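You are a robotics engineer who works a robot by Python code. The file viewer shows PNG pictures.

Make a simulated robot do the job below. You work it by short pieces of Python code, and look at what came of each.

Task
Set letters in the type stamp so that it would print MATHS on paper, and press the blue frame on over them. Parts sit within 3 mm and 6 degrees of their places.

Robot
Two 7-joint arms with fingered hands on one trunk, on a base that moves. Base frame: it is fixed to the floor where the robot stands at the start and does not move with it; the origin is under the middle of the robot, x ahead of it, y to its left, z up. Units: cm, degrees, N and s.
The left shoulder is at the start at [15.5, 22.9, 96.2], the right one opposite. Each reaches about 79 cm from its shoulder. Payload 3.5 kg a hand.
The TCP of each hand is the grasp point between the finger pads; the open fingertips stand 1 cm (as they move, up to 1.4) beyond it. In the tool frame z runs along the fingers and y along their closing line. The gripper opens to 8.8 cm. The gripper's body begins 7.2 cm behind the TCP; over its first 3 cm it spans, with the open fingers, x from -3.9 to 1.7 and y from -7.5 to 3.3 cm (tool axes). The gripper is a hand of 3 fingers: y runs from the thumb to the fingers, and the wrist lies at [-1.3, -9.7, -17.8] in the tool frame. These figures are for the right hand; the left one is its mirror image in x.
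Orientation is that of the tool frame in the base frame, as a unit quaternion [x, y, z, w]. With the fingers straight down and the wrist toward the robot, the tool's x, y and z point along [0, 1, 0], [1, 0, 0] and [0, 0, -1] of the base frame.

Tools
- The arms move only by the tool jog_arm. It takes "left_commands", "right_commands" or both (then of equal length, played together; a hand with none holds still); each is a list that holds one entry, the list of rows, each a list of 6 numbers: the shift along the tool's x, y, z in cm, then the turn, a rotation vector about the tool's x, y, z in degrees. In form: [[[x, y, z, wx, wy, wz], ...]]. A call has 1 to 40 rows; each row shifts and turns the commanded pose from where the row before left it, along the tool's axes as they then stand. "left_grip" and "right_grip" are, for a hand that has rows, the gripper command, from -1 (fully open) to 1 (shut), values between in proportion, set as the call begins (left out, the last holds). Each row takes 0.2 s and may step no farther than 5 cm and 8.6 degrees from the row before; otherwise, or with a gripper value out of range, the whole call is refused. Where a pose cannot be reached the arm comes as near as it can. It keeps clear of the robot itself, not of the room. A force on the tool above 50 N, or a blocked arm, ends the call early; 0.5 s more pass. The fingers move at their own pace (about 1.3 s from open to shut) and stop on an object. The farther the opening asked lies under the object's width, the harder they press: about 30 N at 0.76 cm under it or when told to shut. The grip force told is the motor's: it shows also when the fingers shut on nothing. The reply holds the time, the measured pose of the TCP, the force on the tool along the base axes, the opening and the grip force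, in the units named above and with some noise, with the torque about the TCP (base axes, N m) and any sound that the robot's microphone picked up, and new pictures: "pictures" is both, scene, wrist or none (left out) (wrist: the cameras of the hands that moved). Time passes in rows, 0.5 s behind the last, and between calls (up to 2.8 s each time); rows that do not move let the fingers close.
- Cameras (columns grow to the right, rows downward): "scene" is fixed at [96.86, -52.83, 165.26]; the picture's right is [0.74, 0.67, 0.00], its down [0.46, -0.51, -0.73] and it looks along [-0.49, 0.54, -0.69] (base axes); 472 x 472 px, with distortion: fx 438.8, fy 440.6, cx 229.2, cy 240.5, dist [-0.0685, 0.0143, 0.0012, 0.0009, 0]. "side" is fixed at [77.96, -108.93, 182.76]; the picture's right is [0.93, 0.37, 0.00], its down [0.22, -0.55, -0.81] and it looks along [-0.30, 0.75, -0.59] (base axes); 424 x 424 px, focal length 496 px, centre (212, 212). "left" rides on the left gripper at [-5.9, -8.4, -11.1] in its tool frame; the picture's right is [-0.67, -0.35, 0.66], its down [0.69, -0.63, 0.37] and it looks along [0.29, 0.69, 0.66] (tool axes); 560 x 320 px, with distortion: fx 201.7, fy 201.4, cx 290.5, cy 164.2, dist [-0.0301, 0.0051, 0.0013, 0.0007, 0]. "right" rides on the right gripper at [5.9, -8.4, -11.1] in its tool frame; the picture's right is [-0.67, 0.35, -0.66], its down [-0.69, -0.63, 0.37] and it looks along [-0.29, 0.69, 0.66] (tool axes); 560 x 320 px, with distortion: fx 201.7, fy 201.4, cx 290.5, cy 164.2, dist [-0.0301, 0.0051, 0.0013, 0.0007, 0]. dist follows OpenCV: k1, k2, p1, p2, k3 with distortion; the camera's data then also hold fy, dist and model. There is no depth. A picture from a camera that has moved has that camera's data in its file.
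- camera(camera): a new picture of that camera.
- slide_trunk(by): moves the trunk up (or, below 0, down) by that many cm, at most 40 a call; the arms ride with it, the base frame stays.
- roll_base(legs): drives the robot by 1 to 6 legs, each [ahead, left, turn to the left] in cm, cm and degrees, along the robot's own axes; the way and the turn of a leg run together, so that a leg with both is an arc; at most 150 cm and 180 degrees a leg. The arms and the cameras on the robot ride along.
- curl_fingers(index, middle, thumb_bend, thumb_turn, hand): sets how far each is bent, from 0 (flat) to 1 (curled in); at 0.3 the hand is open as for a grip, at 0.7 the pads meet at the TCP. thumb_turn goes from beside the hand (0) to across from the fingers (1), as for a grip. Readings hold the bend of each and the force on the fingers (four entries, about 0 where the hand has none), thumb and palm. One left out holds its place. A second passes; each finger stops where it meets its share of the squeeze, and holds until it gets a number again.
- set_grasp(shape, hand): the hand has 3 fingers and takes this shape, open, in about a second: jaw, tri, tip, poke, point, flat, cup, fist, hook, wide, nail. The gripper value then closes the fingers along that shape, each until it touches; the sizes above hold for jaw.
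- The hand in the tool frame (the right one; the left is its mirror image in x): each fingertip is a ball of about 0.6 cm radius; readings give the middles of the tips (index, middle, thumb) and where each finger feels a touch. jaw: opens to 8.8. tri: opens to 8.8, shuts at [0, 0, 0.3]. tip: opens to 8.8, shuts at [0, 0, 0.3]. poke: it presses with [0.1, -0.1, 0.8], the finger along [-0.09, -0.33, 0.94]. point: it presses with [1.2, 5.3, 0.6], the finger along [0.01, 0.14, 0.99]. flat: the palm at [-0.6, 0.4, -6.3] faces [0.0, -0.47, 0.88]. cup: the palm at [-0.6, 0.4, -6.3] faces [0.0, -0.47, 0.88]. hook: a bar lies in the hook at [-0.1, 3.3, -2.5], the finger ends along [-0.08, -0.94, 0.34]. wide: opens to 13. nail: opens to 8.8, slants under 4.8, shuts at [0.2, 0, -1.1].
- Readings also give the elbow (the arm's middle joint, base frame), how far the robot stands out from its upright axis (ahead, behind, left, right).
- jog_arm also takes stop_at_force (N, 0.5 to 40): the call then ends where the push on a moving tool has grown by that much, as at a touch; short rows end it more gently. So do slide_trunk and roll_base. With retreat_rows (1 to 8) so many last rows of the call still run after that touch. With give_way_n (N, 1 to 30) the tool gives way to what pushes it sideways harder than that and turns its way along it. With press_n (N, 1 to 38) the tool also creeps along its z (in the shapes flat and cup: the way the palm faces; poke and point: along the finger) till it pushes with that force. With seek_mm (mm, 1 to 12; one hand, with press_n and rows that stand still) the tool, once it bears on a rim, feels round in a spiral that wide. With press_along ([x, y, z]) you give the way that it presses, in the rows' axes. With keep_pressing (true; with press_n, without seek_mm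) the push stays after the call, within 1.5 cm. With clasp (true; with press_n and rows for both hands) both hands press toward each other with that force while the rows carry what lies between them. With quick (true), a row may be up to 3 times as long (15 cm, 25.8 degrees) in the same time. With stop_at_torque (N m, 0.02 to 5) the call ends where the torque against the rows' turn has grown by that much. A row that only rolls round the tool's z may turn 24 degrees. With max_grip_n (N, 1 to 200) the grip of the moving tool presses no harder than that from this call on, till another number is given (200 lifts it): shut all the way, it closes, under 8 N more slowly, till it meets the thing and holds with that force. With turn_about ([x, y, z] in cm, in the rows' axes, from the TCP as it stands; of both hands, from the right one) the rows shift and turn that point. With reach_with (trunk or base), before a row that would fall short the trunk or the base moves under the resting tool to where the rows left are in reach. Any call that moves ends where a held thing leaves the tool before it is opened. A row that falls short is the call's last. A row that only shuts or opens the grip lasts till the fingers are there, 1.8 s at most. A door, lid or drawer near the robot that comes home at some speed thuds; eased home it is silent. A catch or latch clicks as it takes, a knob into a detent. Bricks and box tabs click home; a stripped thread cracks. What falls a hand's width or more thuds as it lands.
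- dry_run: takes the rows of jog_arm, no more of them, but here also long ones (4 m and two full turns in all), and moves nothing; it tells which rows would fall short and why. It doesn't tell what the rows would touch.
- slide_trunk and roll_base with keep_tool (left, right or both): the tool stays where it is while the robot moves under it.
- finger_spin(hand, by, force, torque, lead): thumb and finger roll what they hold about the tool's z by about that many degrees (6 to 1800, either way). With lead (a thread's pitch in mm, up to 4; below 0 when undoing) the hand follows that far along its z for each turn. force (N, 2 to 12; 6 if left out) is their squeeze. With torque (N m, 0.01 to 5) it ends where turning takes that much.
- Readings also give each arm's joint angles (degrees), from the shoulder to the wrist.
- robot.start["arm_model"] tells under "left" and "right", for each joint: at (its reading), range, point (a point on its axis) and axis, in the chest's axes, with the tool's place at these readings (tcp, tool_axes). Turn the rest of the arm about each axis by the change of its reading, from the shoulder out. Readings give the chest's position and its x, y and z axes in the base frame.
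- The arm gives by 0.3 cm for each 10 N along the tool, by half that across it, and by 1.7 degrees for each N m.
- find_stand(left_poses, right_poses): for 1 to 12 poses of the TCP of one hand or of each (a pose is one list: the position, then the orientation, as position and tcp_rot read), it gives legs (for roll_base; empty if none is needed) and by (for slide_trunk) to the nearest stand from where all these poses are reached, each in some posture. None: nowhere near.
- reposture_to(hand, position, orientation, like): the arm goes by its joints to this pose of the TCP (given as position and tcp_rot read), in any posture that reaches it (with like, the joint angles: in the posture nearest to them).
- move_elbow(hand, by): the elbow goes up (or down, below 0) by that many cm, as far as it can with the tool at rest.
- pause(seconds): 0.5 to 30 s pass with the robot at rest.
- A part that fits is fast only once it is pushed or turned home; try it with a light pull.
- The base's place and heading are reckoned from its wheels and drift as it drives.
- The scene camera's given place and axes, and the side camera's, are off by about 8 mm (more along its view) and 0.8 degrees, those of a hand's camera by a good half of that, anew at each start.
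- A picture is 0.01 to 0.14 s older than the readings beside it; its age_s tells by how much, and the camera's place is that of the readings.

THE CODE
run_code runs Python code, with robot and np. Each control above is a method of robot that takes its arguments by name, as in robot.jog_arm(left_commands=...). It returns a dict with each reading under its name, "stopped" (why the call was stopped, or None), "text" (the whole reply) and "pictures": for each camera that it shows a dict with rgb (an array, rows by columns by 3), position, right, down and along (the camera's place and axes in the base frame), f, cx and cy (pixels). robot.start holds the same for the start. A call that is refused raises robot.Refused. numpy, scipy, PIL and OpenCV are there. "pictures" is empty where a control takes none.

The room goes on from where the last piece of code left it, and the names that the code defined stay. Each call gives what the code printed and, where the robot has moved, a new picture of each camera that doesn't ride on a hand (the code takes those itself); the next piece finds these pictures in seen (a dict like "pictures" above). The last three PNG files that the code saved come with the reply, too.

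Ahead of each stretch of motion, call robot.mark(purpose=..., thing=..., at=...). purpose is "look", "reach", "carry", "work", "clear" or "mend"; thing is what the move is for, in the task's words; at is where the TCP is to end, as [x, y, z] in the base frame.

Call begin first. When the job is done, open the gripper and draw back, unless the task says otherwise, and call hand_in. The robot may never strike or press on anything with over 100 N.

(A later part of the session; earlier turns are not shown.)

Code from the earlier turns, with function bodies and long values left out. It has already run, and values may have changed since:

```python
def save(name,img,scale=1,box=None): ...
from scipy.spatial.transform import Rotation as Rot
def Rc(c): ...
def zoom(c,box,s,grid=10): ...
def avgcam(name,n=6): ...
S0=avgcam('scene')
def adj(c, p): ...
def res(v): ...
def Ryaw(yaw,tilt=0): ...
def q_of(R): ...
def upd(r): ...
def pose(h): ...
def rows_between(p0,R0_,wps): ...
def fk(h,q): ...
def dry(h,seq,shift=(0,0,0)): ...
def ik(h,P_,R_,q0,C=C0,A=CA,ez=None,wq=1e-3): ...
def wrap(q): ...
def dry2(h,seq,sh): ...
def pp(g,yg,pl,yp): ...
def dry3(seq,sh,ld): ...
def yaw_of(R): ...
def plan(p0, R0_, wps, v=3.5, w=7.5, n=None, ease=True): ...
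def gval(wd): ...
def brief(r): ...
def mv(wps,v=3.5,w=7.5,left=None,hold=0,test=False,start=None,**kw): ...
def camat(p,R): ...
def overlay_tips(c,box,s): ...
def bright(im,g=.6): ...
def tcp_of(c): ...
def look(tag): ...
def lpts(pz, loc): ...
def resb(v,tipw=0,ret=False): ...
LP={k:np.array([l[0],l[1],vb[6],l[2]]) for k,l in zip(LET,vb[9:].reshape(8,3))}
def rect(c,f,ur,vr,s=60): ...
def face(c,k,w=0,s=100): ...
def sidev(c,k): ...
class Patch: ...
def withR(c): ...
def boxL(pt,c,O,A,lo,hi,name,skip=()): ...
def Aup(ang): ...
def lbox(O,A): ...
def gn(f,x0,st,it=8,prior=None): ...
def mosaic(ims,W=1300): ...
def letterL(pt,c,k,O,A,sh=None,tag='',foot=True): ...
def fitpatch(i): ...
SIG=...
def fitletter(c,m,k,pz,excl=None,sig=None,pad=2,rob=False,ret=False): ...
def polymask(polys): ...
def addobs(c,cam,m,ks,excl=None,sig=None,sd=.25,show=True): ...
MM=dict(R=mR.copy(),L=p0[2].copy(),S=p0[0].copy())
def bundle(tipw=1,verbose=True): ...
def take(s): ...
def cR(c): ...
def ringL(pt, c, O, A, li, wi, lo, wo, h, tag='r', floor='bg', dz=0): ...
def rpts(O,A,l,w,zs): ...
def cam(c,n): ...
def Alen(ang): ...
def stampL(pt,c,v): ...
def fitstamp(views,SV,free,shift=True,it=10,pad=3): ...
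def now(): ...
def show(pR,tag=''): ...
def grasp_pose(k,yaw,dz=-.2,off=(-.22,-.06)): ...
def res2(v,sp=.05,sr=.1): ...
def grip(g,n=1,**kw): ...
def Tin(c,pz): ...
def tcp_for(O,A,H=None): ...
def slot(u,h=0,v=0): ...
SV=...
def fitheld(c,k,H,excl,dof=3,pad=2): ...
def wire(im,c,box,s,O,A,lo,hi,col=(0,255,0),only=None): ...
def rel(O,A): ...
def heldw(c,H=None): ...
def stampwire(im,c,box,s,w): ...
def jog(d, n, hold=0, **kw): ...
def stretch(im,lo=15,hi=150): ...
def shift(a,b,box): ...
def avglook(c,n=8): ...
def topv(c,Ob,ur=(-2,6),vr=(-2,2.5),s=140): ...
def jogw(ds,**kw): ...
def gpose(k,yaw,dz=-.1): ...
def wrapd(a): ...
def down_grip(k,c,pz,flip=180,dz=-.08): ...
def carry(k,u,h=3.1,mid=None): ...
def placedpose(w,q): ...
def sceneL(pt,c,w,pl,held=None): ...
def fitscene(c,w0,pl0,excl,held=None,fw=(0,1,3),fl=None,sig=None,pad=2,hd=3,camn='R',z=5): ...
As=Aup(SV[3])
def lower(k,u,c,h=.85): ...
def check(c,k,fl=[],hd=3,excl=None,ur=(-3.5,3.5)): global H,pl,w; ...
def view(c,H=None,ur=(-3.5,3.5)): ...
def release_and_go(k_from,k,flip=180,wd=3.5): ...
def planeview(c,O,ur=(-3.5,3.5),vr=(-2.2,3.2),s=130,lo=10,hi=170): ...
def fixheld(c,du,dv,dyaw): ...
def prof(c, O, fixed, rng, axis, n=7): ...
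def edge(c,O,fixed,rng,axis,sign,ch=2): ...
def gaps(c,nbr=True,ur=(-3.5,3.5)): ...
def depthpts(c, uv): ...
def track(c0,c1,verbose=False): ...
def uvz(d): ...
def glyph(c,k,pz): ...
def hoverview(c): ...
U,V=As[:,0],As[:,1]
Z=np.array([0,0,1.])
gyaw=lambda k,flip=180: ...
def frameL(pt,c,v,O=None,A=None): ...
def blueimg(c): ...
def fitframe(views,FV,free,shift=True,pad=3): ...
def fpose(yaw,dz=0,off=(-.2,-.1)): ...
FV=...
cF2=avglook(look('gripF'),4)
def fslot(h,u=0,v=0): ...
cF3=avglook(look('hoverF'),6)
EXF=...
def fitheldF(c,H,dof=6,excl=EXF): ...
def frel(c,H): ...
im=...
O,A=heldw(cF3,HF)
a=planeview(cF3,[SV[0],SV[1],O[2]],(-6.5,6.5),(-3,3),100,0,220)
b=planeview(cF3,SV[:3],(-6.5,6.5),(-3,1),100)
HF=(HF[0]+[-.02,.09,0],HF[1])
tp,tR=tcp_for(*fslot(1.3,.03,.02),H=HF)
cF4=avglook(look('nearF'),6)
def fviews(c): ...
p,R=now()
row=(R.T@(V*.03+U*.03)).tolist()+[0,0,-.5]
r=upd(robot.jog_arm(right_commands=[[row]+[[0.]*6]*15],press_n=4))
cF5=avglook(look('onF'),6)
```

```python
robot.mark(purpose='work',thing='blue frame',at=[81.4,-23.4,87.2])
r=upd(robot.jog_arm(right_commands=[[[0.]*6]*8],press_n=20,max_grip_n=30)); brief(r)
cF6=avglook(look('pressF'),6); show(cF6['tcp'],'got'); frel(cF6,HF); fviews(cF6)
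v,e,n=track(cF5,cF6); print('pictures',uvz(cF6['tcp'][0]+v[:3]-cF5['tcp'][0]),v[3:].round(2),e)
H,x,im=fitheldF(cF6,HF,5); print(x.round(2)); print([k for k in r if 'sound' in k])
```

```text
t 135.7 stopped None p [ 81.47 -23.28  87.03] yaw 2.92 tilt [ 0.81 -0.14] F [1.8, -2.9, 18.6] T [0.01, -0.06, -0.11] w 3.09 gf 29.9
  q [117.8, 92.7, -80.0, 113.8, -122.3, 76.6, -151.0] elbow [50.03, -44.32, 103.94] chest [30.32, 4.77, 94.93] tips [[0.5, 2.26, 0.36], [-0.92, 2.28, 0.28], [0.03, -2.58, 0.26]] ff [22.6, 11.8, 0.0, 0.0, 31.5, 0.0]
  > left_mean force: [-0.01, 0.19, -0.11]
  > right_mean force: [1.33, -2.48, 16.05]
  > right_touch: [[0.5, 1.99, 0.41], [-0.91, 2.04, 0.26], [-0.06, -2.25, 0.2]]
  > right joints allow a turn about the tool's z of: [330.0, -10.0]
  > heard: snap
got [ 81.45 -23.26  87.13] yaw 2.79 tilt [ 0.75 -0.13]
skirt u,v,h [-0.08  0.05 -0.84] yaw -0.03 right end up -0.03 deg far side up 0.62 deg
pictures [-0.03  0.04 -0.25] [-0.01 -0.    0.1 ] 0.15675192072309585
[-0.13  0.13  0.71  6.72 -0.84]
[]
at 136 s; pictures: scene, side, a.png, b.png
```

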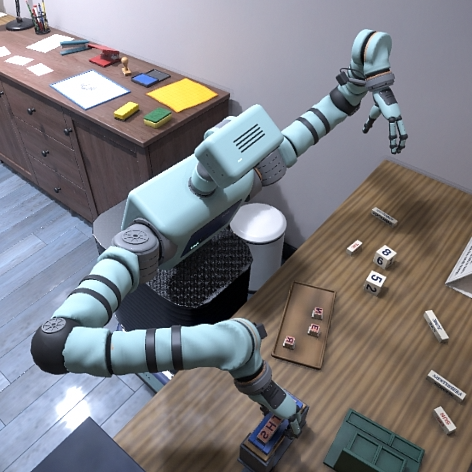

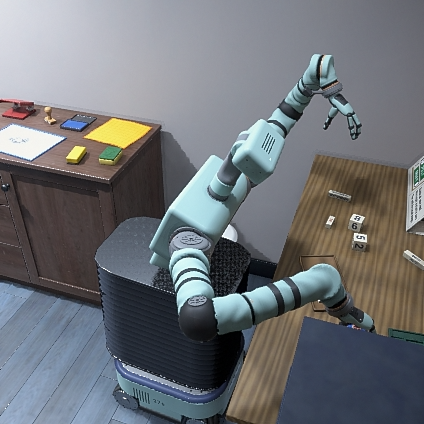

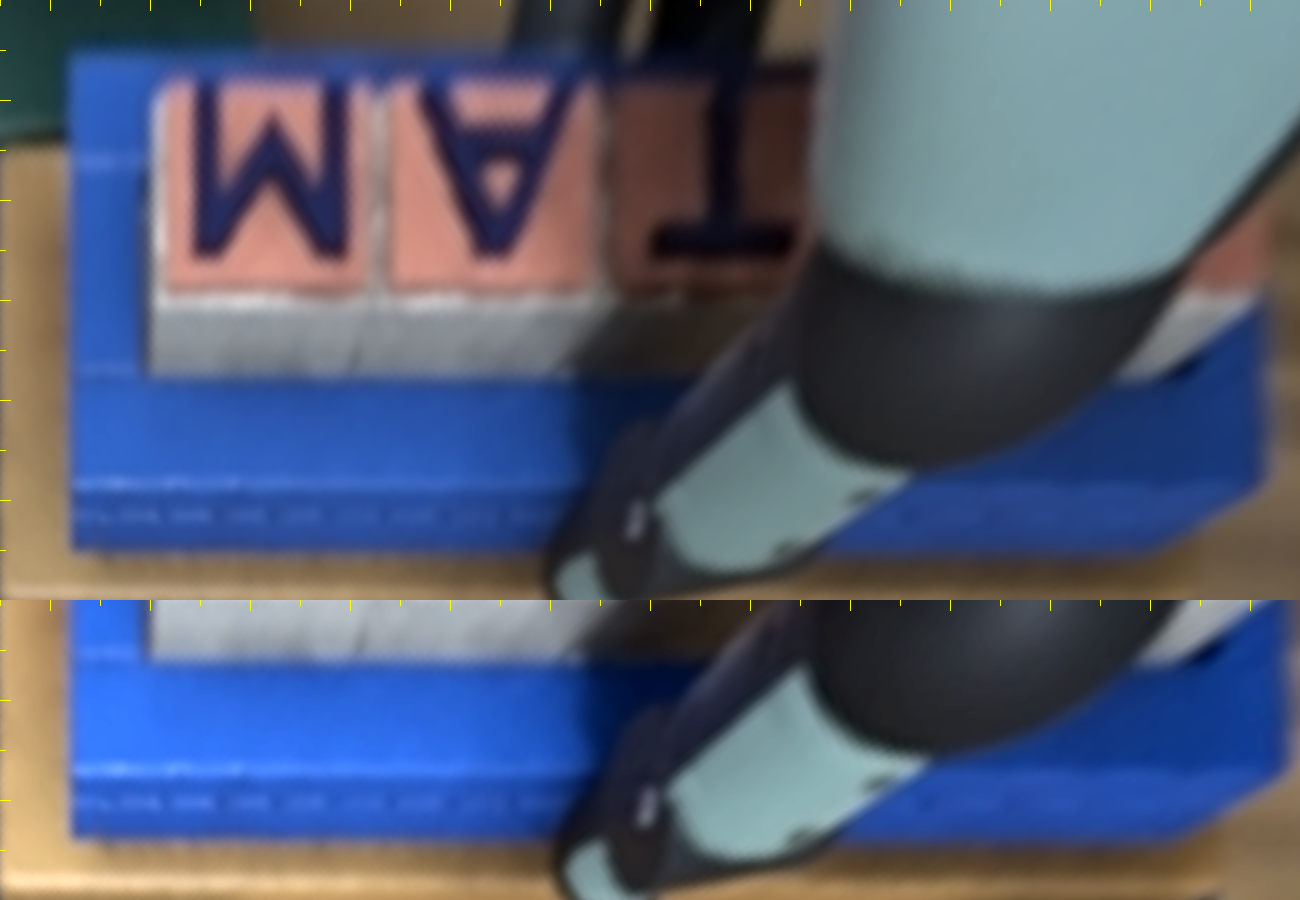

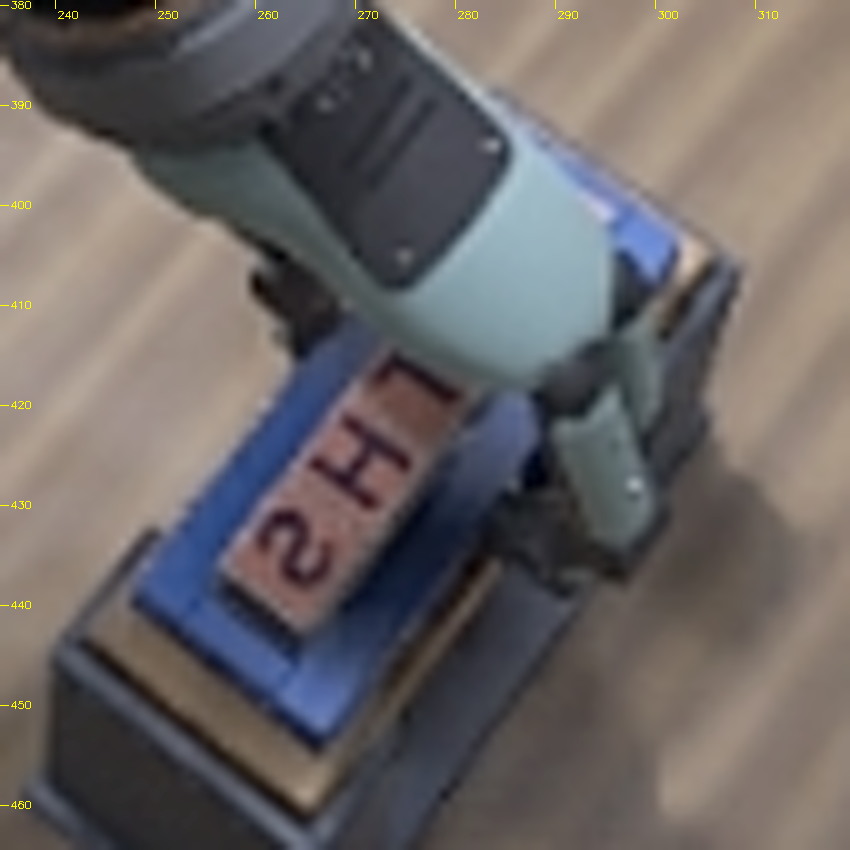

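```python
r=upd(robot.pause(seconds=.5)); brief(r)
```

```text
t 136.2 stopped None p [ 81.47 -23.28  87.03] yaw 2.92 tilt [ 0.81 -0.14] F [1.7, -4.0, 18.0] T [0.0, -0.05, -0.09] w 3.09 gf 30.1
  q [117.8, 92.7, -80.0, 113.8, -122.3, 76.7, -151.1] elbow [50.03, -44.32, 103.94] chest [30.33, 4.77, 94.93] tips [[0.5, 2.26, 0.36], [-0.92, 2.28, 0.28], [0.03, -2.58, 0.26]] ff [22.2, 11.8, 0.0, 0.1, 31.6, 0.0]
  > left_mean force: [0.02, -0.26, 0.5]
  > right_mean force: [1.43, -3.41, 18.97]
  > right_touch: [[0.55, 1.99, 0.42], [-0.87, 2.01, 0.29], [-0.13, -2.19, 0.24]]
at 136 s; pictures: scene, side
```

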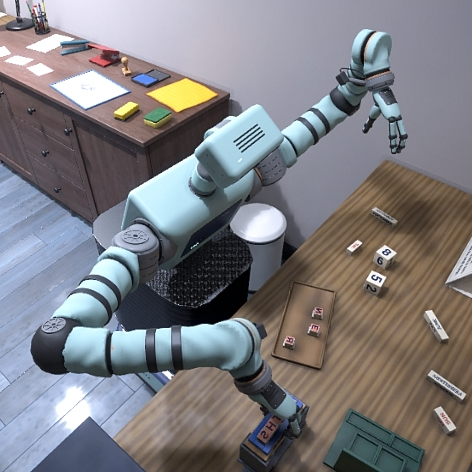

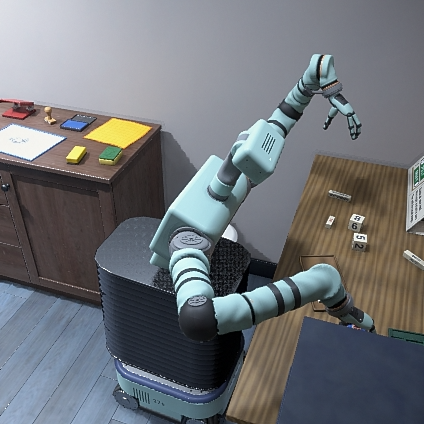

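```python
r=jogw([Z*.2]*3+[np.zeros(3)]*2)
cF7=avglook(look('unloadF'),6); show(cF7['tcp'],'got'); fviews(cF7)
```

```text
t 137.2 stopped None p [ 81.56 -23.27  87.24] yaw 2.92 tilt [ 0.41 -0.07] F [1.0, -1.2, 6.7] T [0.01, 0.0, -0.1] w 3.07 gf 30.2
  q [118.0, 92.8, -79.8, 113.8, -122.0, 77.2, -151.5] elbow [50.03, -44.37, 103.62] chest [30.45, 4.69, 94.78] tips [[0.5, 2.26, 0.36], [-0.92, 2.28, 0.28], [0.03, -2.58, 0.26]] ff [20.5, 11.4, 0.0, 0.0, 30.6, 0.0]
  > left_mean force: [-0.3, 0.04, 0.24]
  > right_mean force: [1.15, -1.54, 8.0]
  > right_touch: [[0.54, 2.05, 0.34], [-0.89, 2.06, 0.32], [-0.1, -2.27, 0.19]]
  > right joints allow a turn about the tool's z of: [330.0, -10.0]
got [ 81.59 -23.26  87.27] yaw 3.03 tilt [ 0.52 -0.2 ]
at 137 s; pictures: scene, side, a.png, b.png
```

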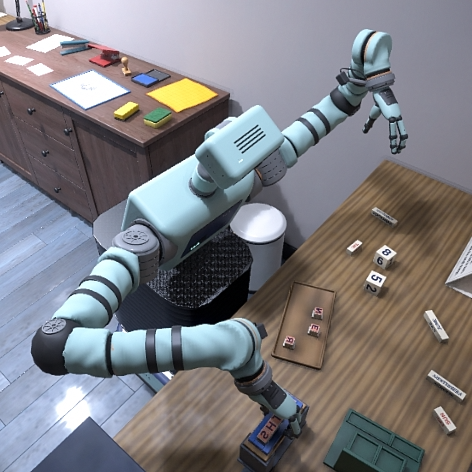

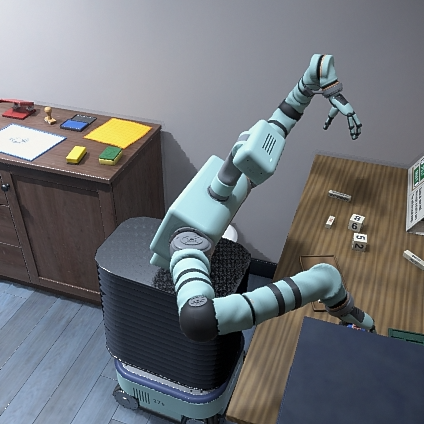

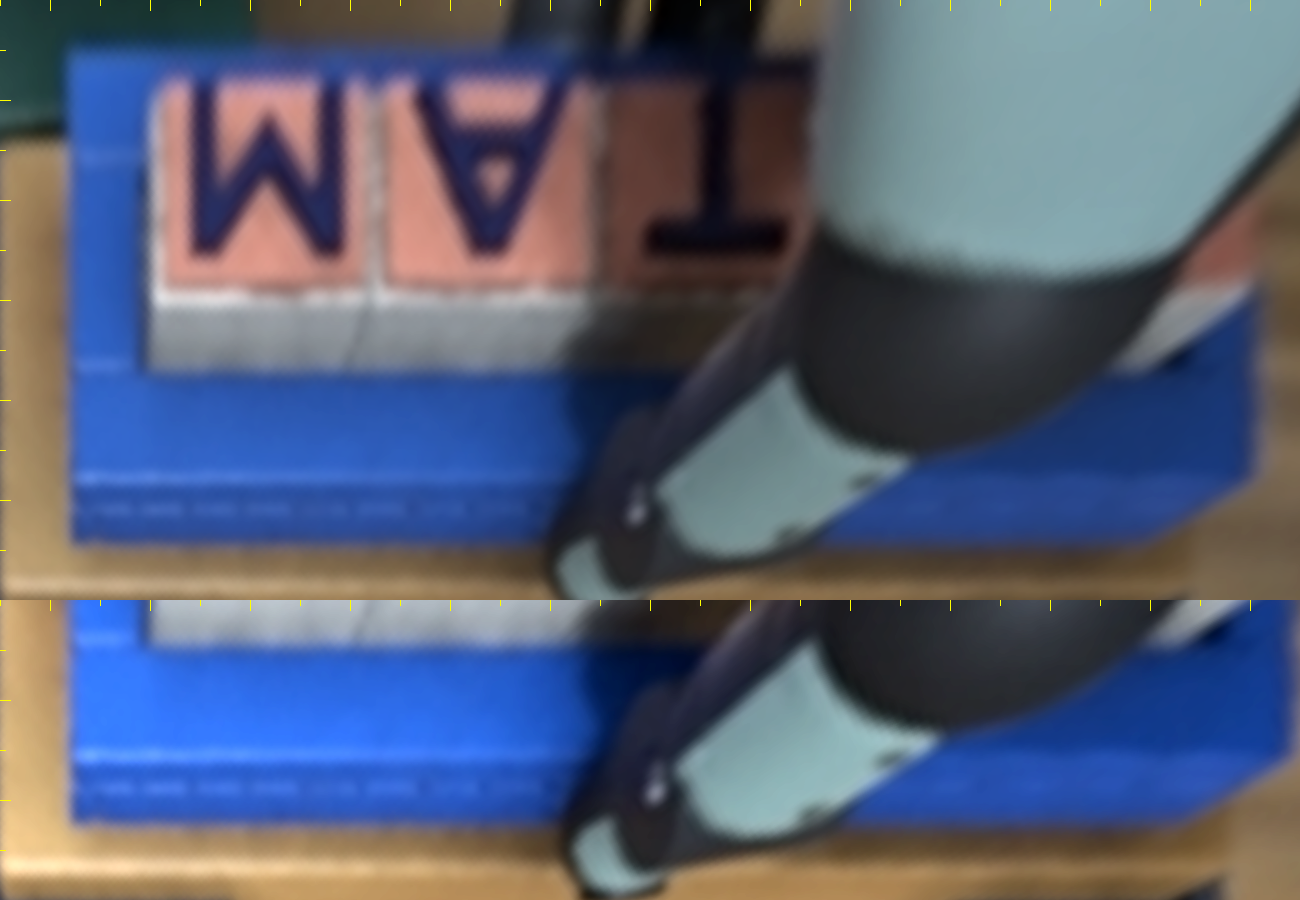

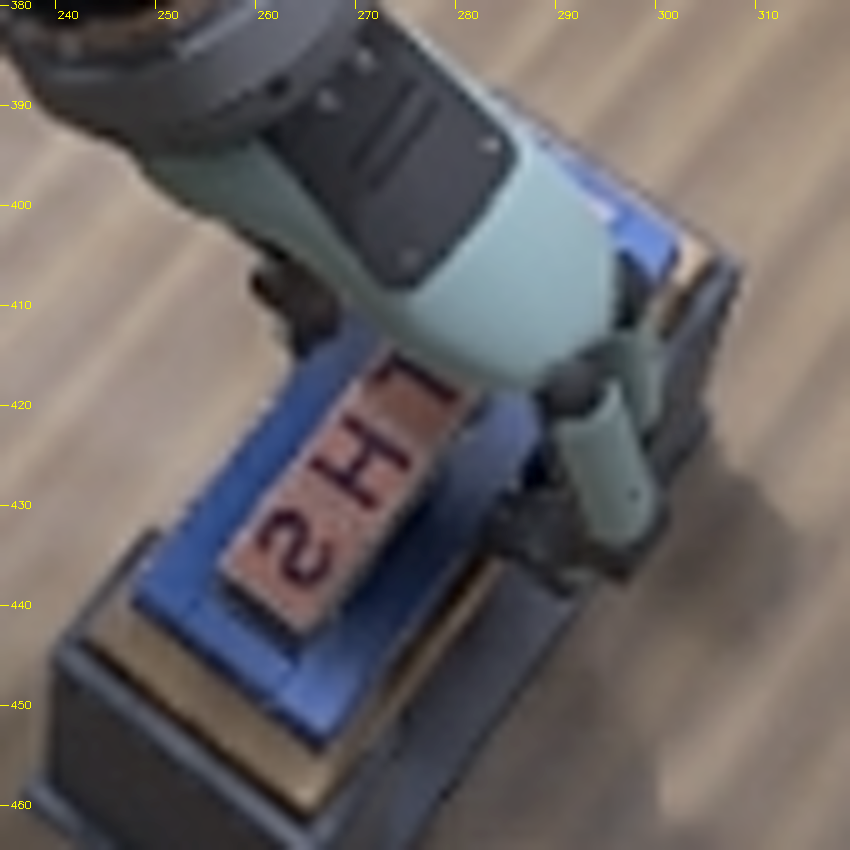

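```python
r=jogw([Z*.2]*3+[np.zeros(3)]*3)
cF8=avglook(look('pullF'),6); show(cF8['tcp'],'got'); fviews(cF8)
v,e,n=track(cF7,cF8); print('pictures',uvz(cF8['tcp'][0]+v[:3]-cF7['tcp'][0]),v[3:].round(2),e)
```

```text
t 138.5 stopped None p [ 81.52 -23.36  87.38] yaw 2.92 tilt [ 0.17 -0.16] F [0.8, -0.2, -2.2] T [0.0, 0.0, -0.07] w 3.03 gf 29.7
  q [118.4, 92.8, -79.6, 113.7, -121.7, 77.8, -152.0] elbow [50.03, -44.37, 103.62] chest [30.68, 4.68, 94.79] tips [[0.5, 2.26, 0.36], [-0.92, 2.28, 0.28], [0.03, -2.58, 0.26]] ff [19.8, 10.4, 0.0, 0.0, 29.4, 0.0]
  > left_mean force: [-0.03, -0.26, -0.06]
  > right_mean force: [0.28, -1.08, -1.91]
  > right_touch: [[0.52, 2.0, 0.33], [-0.85, 1.99, 0.3], [-0.05, -2.32, 0.17]]
  > right joints allow a turn about the tool's z of: [330.0, -10.0]
got [ 81.5  -23.31  87.3 ] yaw 2.99 tilt [ 0.21 -0.09]
pictures [0.02 0.02 0.17] [-0.05 -0.14  0.06] 0.14912977247050208
at 139 s; pictures: scene, side, a.png, b.png
```

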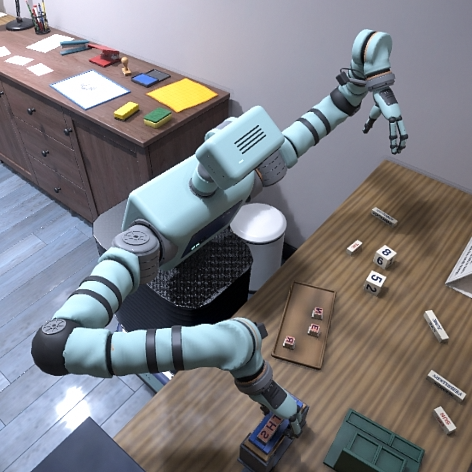

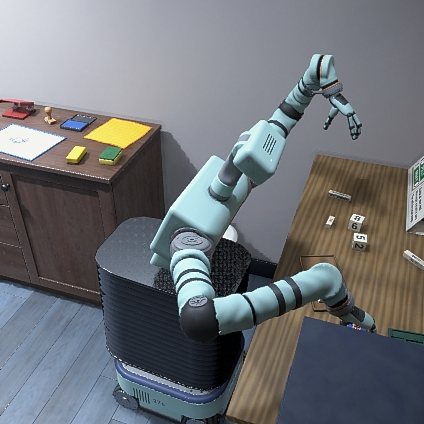

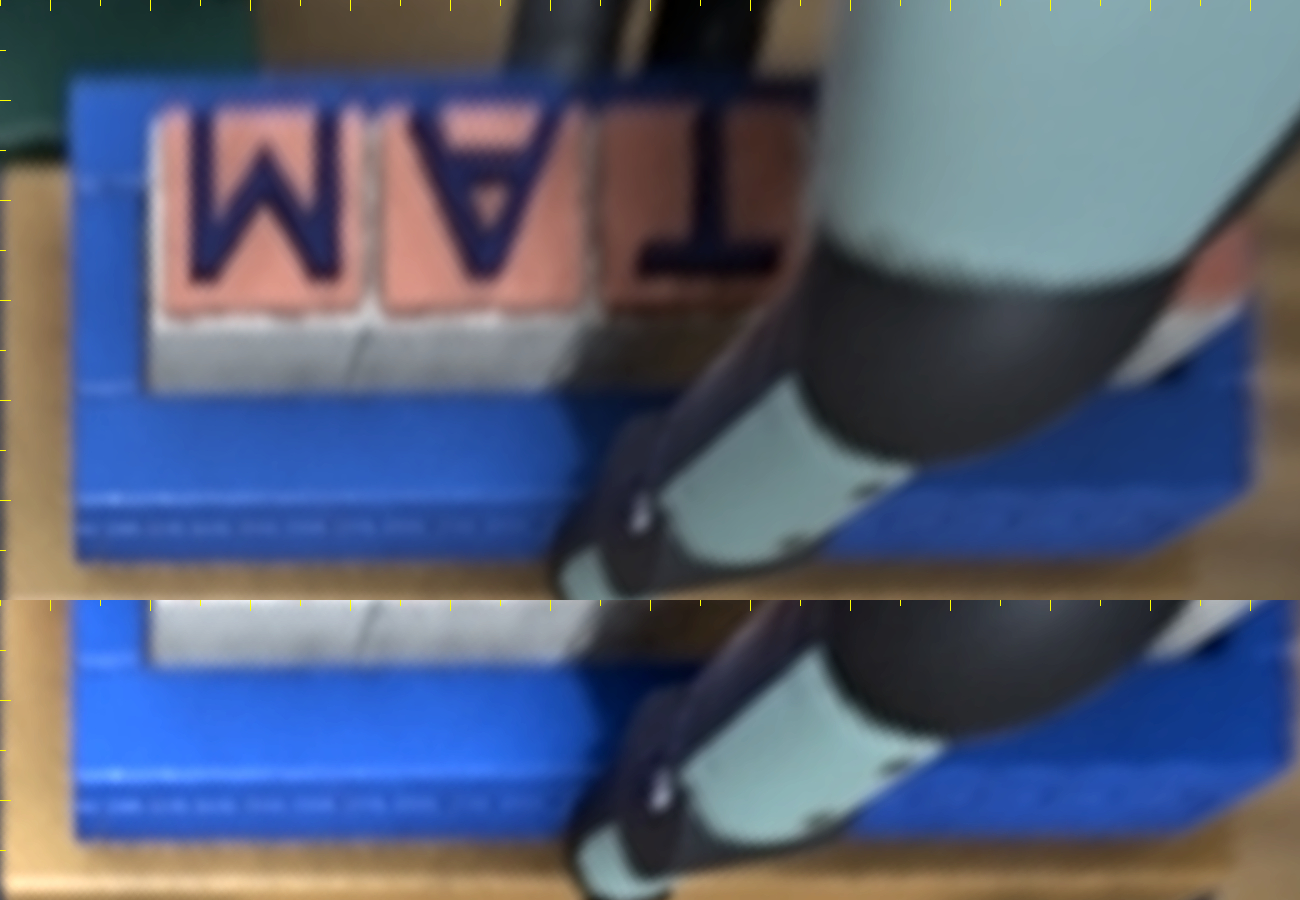

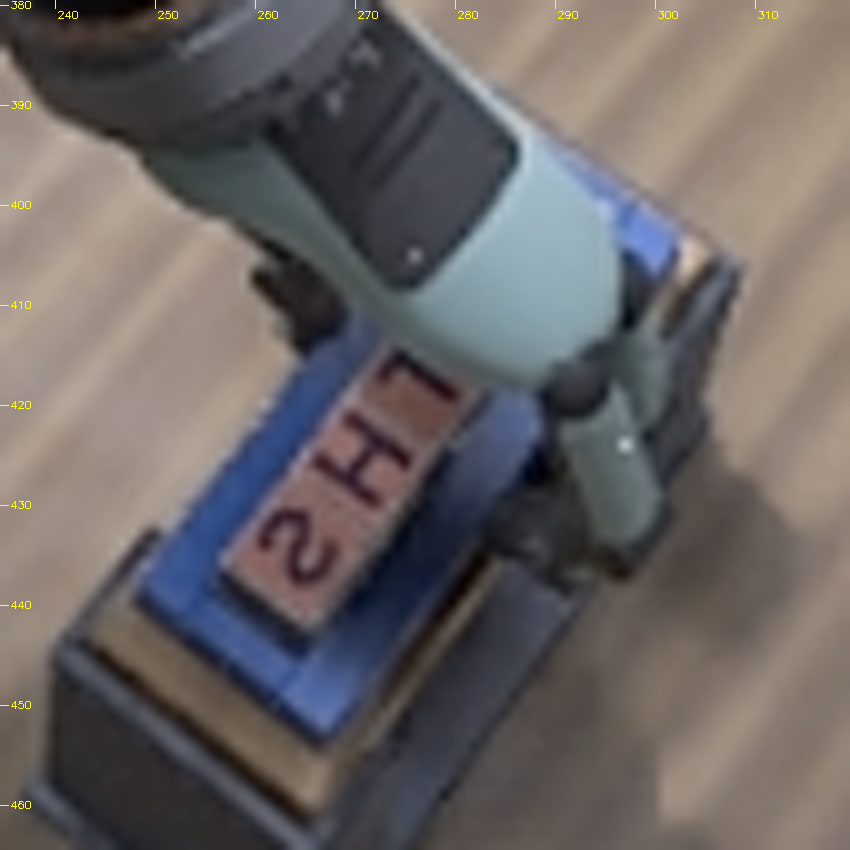

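```python
p,R=now()
robot.mark(purpose='clear',thing='blue frame',at=[75,-15,102])
r=jogw([-Z*.15])
p,R=now()
out=plan(p,R,[(p+[0,0,4],R),(p+[-2,2.5,10],Ryaw(0)),([75,-15,102],Ryaw(-5))],v=3)
rows=[[0.]*6]*3+rows_between(p,R,out)
print(robot.dry_run(right_commands=[rows])['text'])
r=upd(robot.jog_arm(right_commands=[rows],right_grip=-1)); brief(r)
cE=avglook(look('end'),6); SE=avgcam('scene',6)
save('a.png',bright(zoom(SE,(230,378,320,472),10),.85)); save('r.png',cE['rgb'],2)
top=planeview(cE,[SV[0],SV[1],88.55],(-7,7),(-3.5,3.5),80,0,220)
top2=rect(cam(SE,'S'),lambda U_,V_:np.array([81.2,-23.42,88.35])+np.c_[U_,V_,0*U_]@As.T,(-7,7),(-3.5,3.5),80)
save('b.png',np.vstack([top[::-1],top2[::-1]]))
```

```text
t 139.0 stopped None p [ 81.55 -23.35  87.34] yaw 2.92 tilt [ 0.17 -0.16] F [1.6, -1.0, -0.6] T [0.0, -0.05, -0.08] w 3.02 gf 30.2
  q [118.2, 92.8, -79.6, 113.8, -121.8, 77.6, -151.9] elbow [49.85, -43.91, 103.63] chest [30.67, 4.68, 94.8] tips [[0.5, 2.26, 0.36], [-0.92, 2.28, 0.28], [0.03, -2.58, 0.26]] ff [20.1, 10.5, 0.0, 0.1, 29.3, 0.0]
  > right_touch: [[0.5, 1.99, 0.29], [-0.88, 2.04, 0.35], [-0.06, -2.34, 0.21]]
  > right joints allow a turn about the tool's z of: [330.0, -10.0]
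every row is in reach
right fingertips at the last pose, as now bent (base frame): [[77.2, -14.8, 101.7], [77.2, -16.2, 101.7], [72.4, -15.0, 101.8]]
t 146.8 stopped None p [ 74.87 -15.09 102.1 ] yaw -4.78 tilt [-0.16  0.01] F [-0.2, 0.3, 0.5] T [0.01, -0.02, 0.0] w 8.02 gf 0.0
  q [142.3, 81.8, -75.1, 112.3, -125.5, 114.4, -151.5] elbow [52.31, -39.68, 110.16] chest [30.64, 4.73, 94.8] tips [[0.48, 4.99, 0.22], [-1.02, 4.98, 0.29], [-0.03, -5.15, 0.11]] ff [0.0, 0.1, 0.0, 0.0, 0.1, 0.0]
  > right joints allow a turn about the tool's z of: [120.0, -20.0]
at 148 s; pictures: scene, side, a.png, r.png, b.png
```

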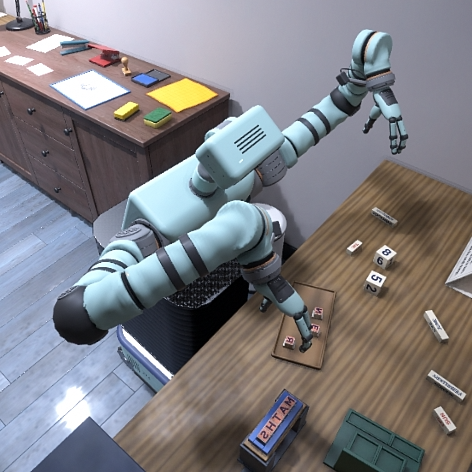

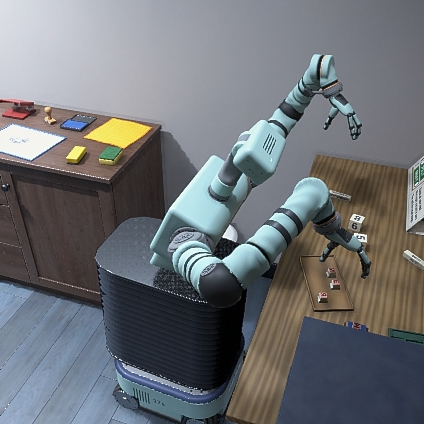

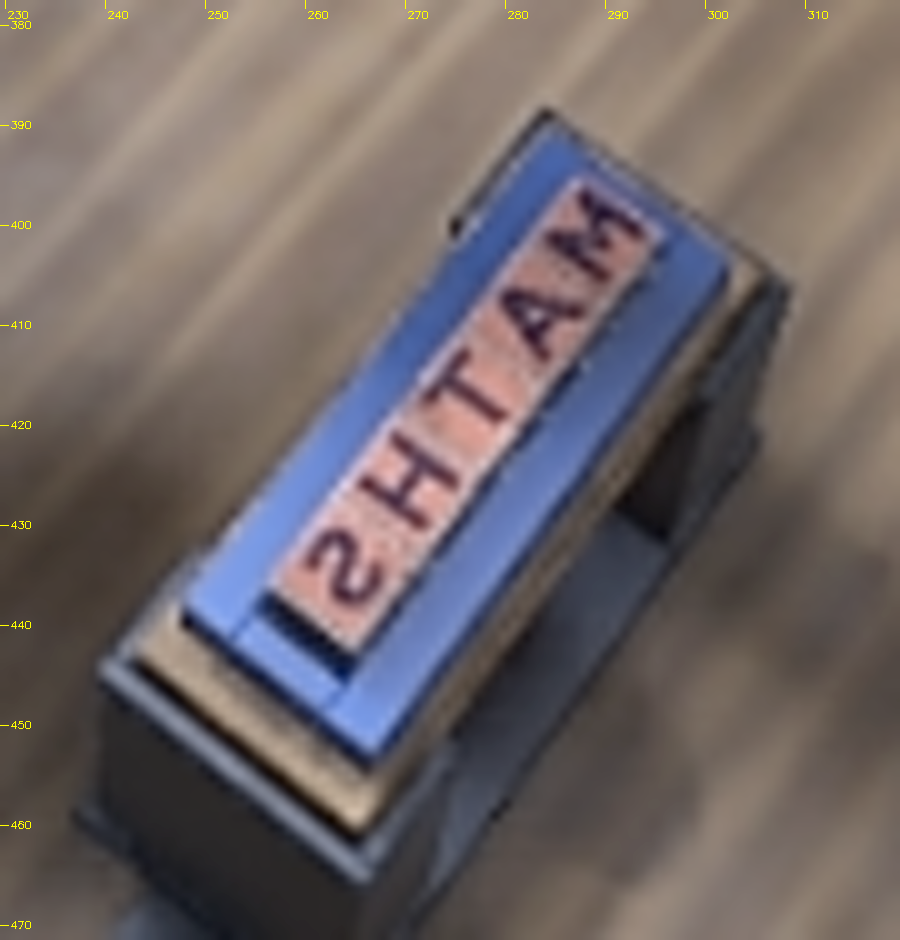

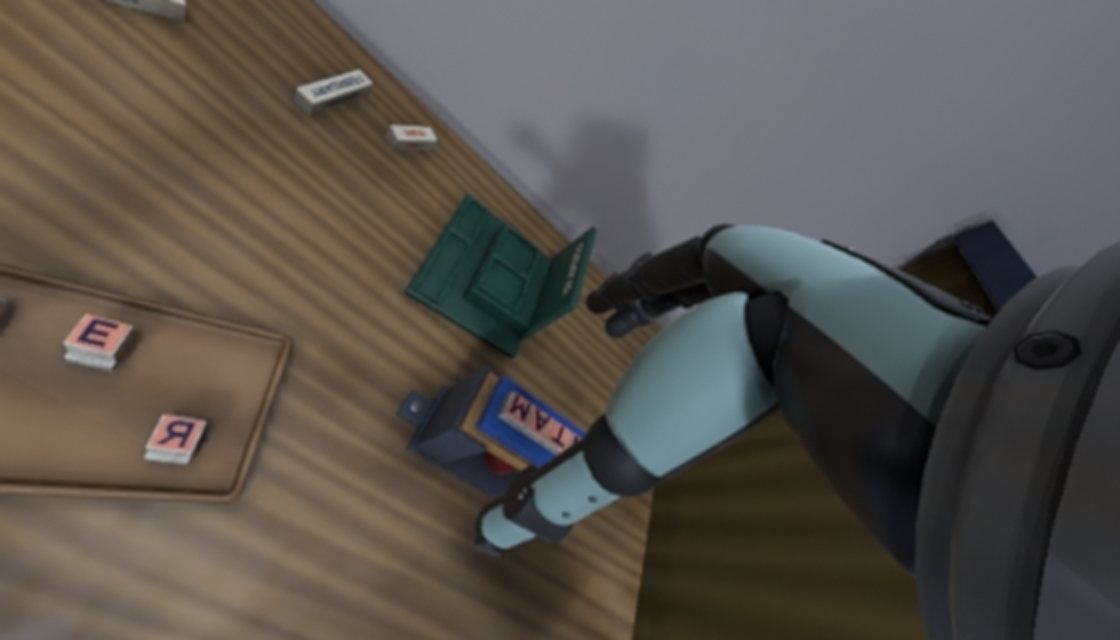

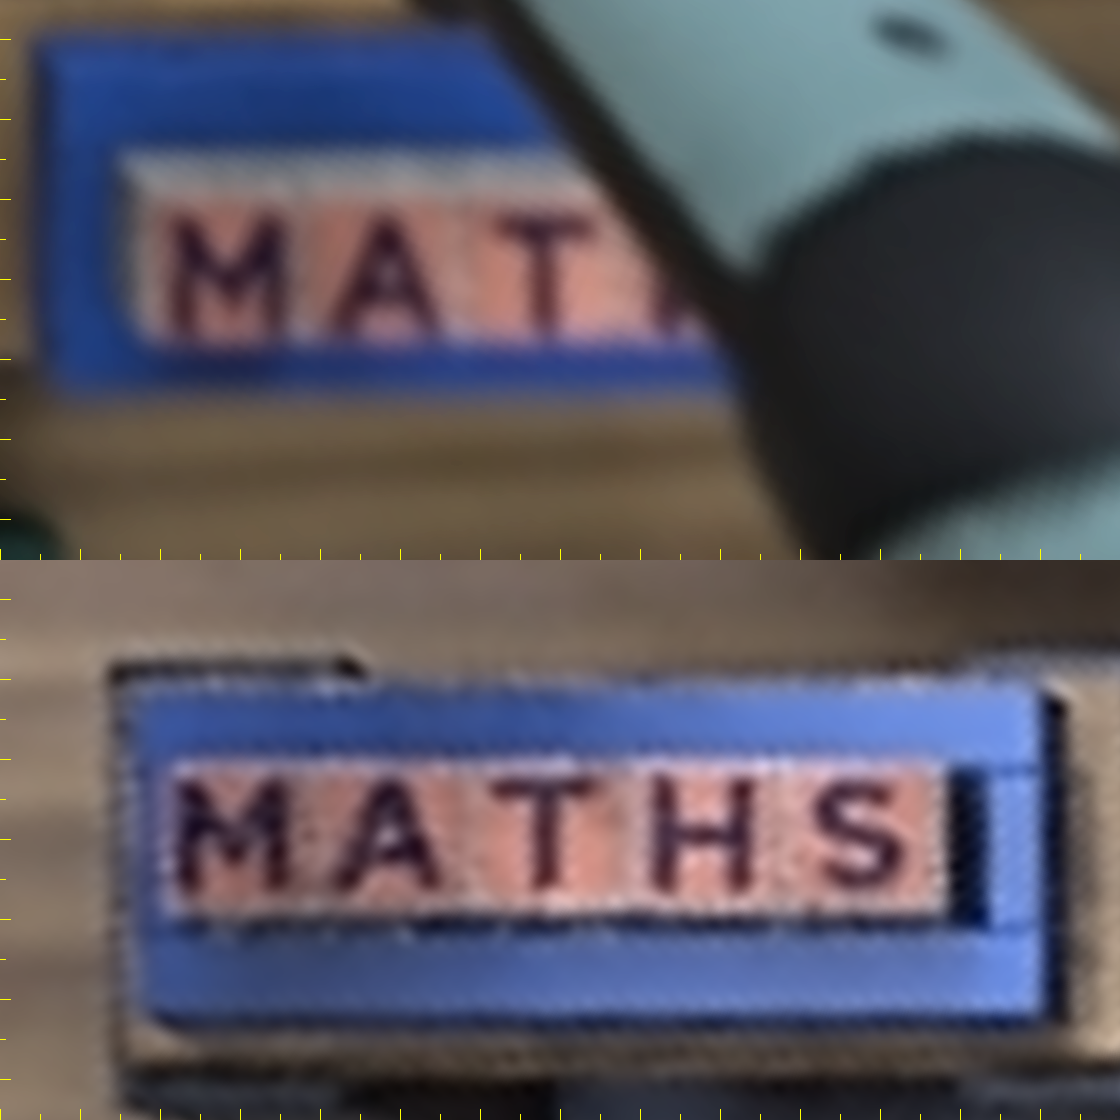

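```python
for nm,bx in dict(stamp_end=(256,455,274,470),dice=(362,243,400,298),tue=(344,238,366,258),green=(325,410,420,465),tray_corner=(310,358,328,372),R=(281,334,297,352),bin=(228,200,290,250)).items():
    print(nm,shift(S0['rgb'],SE['rgb'],bx))
for k in 'ER': print(k,(fitletter(cE,MM['R'],k,LP[k])[0]-LP[k]).round(2))
print(r['text'])
```

```text
stamp_end (array([-0.12, -0.23], dtype=float32), 0.914)
dice (array([0.01, 0.01], dtype=float32), 0.999)
tue (array([-0.  ,  0.07], dtype=float32), 0.988)
green (array([-0.02, -0.02], dtype=float32), 0.971)
tray_corner None
R (array([ 0.05, -0.05], dtype=float32), 0.932)
bin (array([-0.5 , -1.97], dtype=float32), 0.386)
E [0.05 0.05 0.   0.67]
R [0.03 0.04 0.   0.68]
t: 146.8
left_position: [63.94, 35.9, 111.04]
left_tcp_rot: [0.808, 0.589, 0.0, 0.002]
left_force: [1.1, 0.3, -0.1]
left_wrist_torque: [0.0, 0.05, 0.0]
left_grip_width: 8.77
left_grasp_force: 0.0
left_shape: jaw
left_bend: [0.3, 0.3, 0.3, 0.97]
left_finger forces: [0.0, 0.0, 0.0, 0.0, 0.0, 0.0]
left_fingertips: [[-0.48, 4.93, 0.15], [0.86, 4.96, 0.24], [-0.02, -4.92, 0.12]]
left_joint angles: [139.3, 103.2, -52.0, 106.2, 161.7, -131.8, 76.3]
left_elbow: [43.24, 54.98, 107.03]
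right_position: [74.87, -15.09, 102.1]
right_tcp_rot: [0.736, 0.677, -0.001, -0.001]
right_force: [-0.2, 0.3, 0.5]
right_wrist_torque: [0.01, -0.02, 0.0]
right_grip_width: 8.02
right_grasp_force: 0.0
right_shape: jaw
right_bend: [0.31, 0.3, 0.35, 0.97]
right_finger forces: [0.0, 0.1, 0.0, 0.0, 0.1, 0.0]
right_fingertips: [[0.48, 4.99, 0.22], [-1.02, 4.98, 0.29], [-0.03, -5.15, 0.11]]
right_joint angles: [142.3, 81.8, -75.1, 112.3, -125.5, 114.4, -151.5]
right_elbow: [52.31, -39.68, 110.16]
right joints allow a turn about the tool's z of: [120.0, -20.0]
trunk travel left (down, up): [-5.0, 40.4]
robot x, y, heading: [20.57, 4.8, 0.0]
stands out: [60.7, 25.5, 56.9, 50.4]
chest position: [30.64, 4.73, 94.8]
chest axes: [[0.9083, -0.0031, -0.4183], [0.0032, 1.0, -0.0004], [0.4183, -0.0009, 0.9083]]
at 148 s; pictures: none, as the robot has not moved
```

Request:
hand_in()

```text
Handed in.
```

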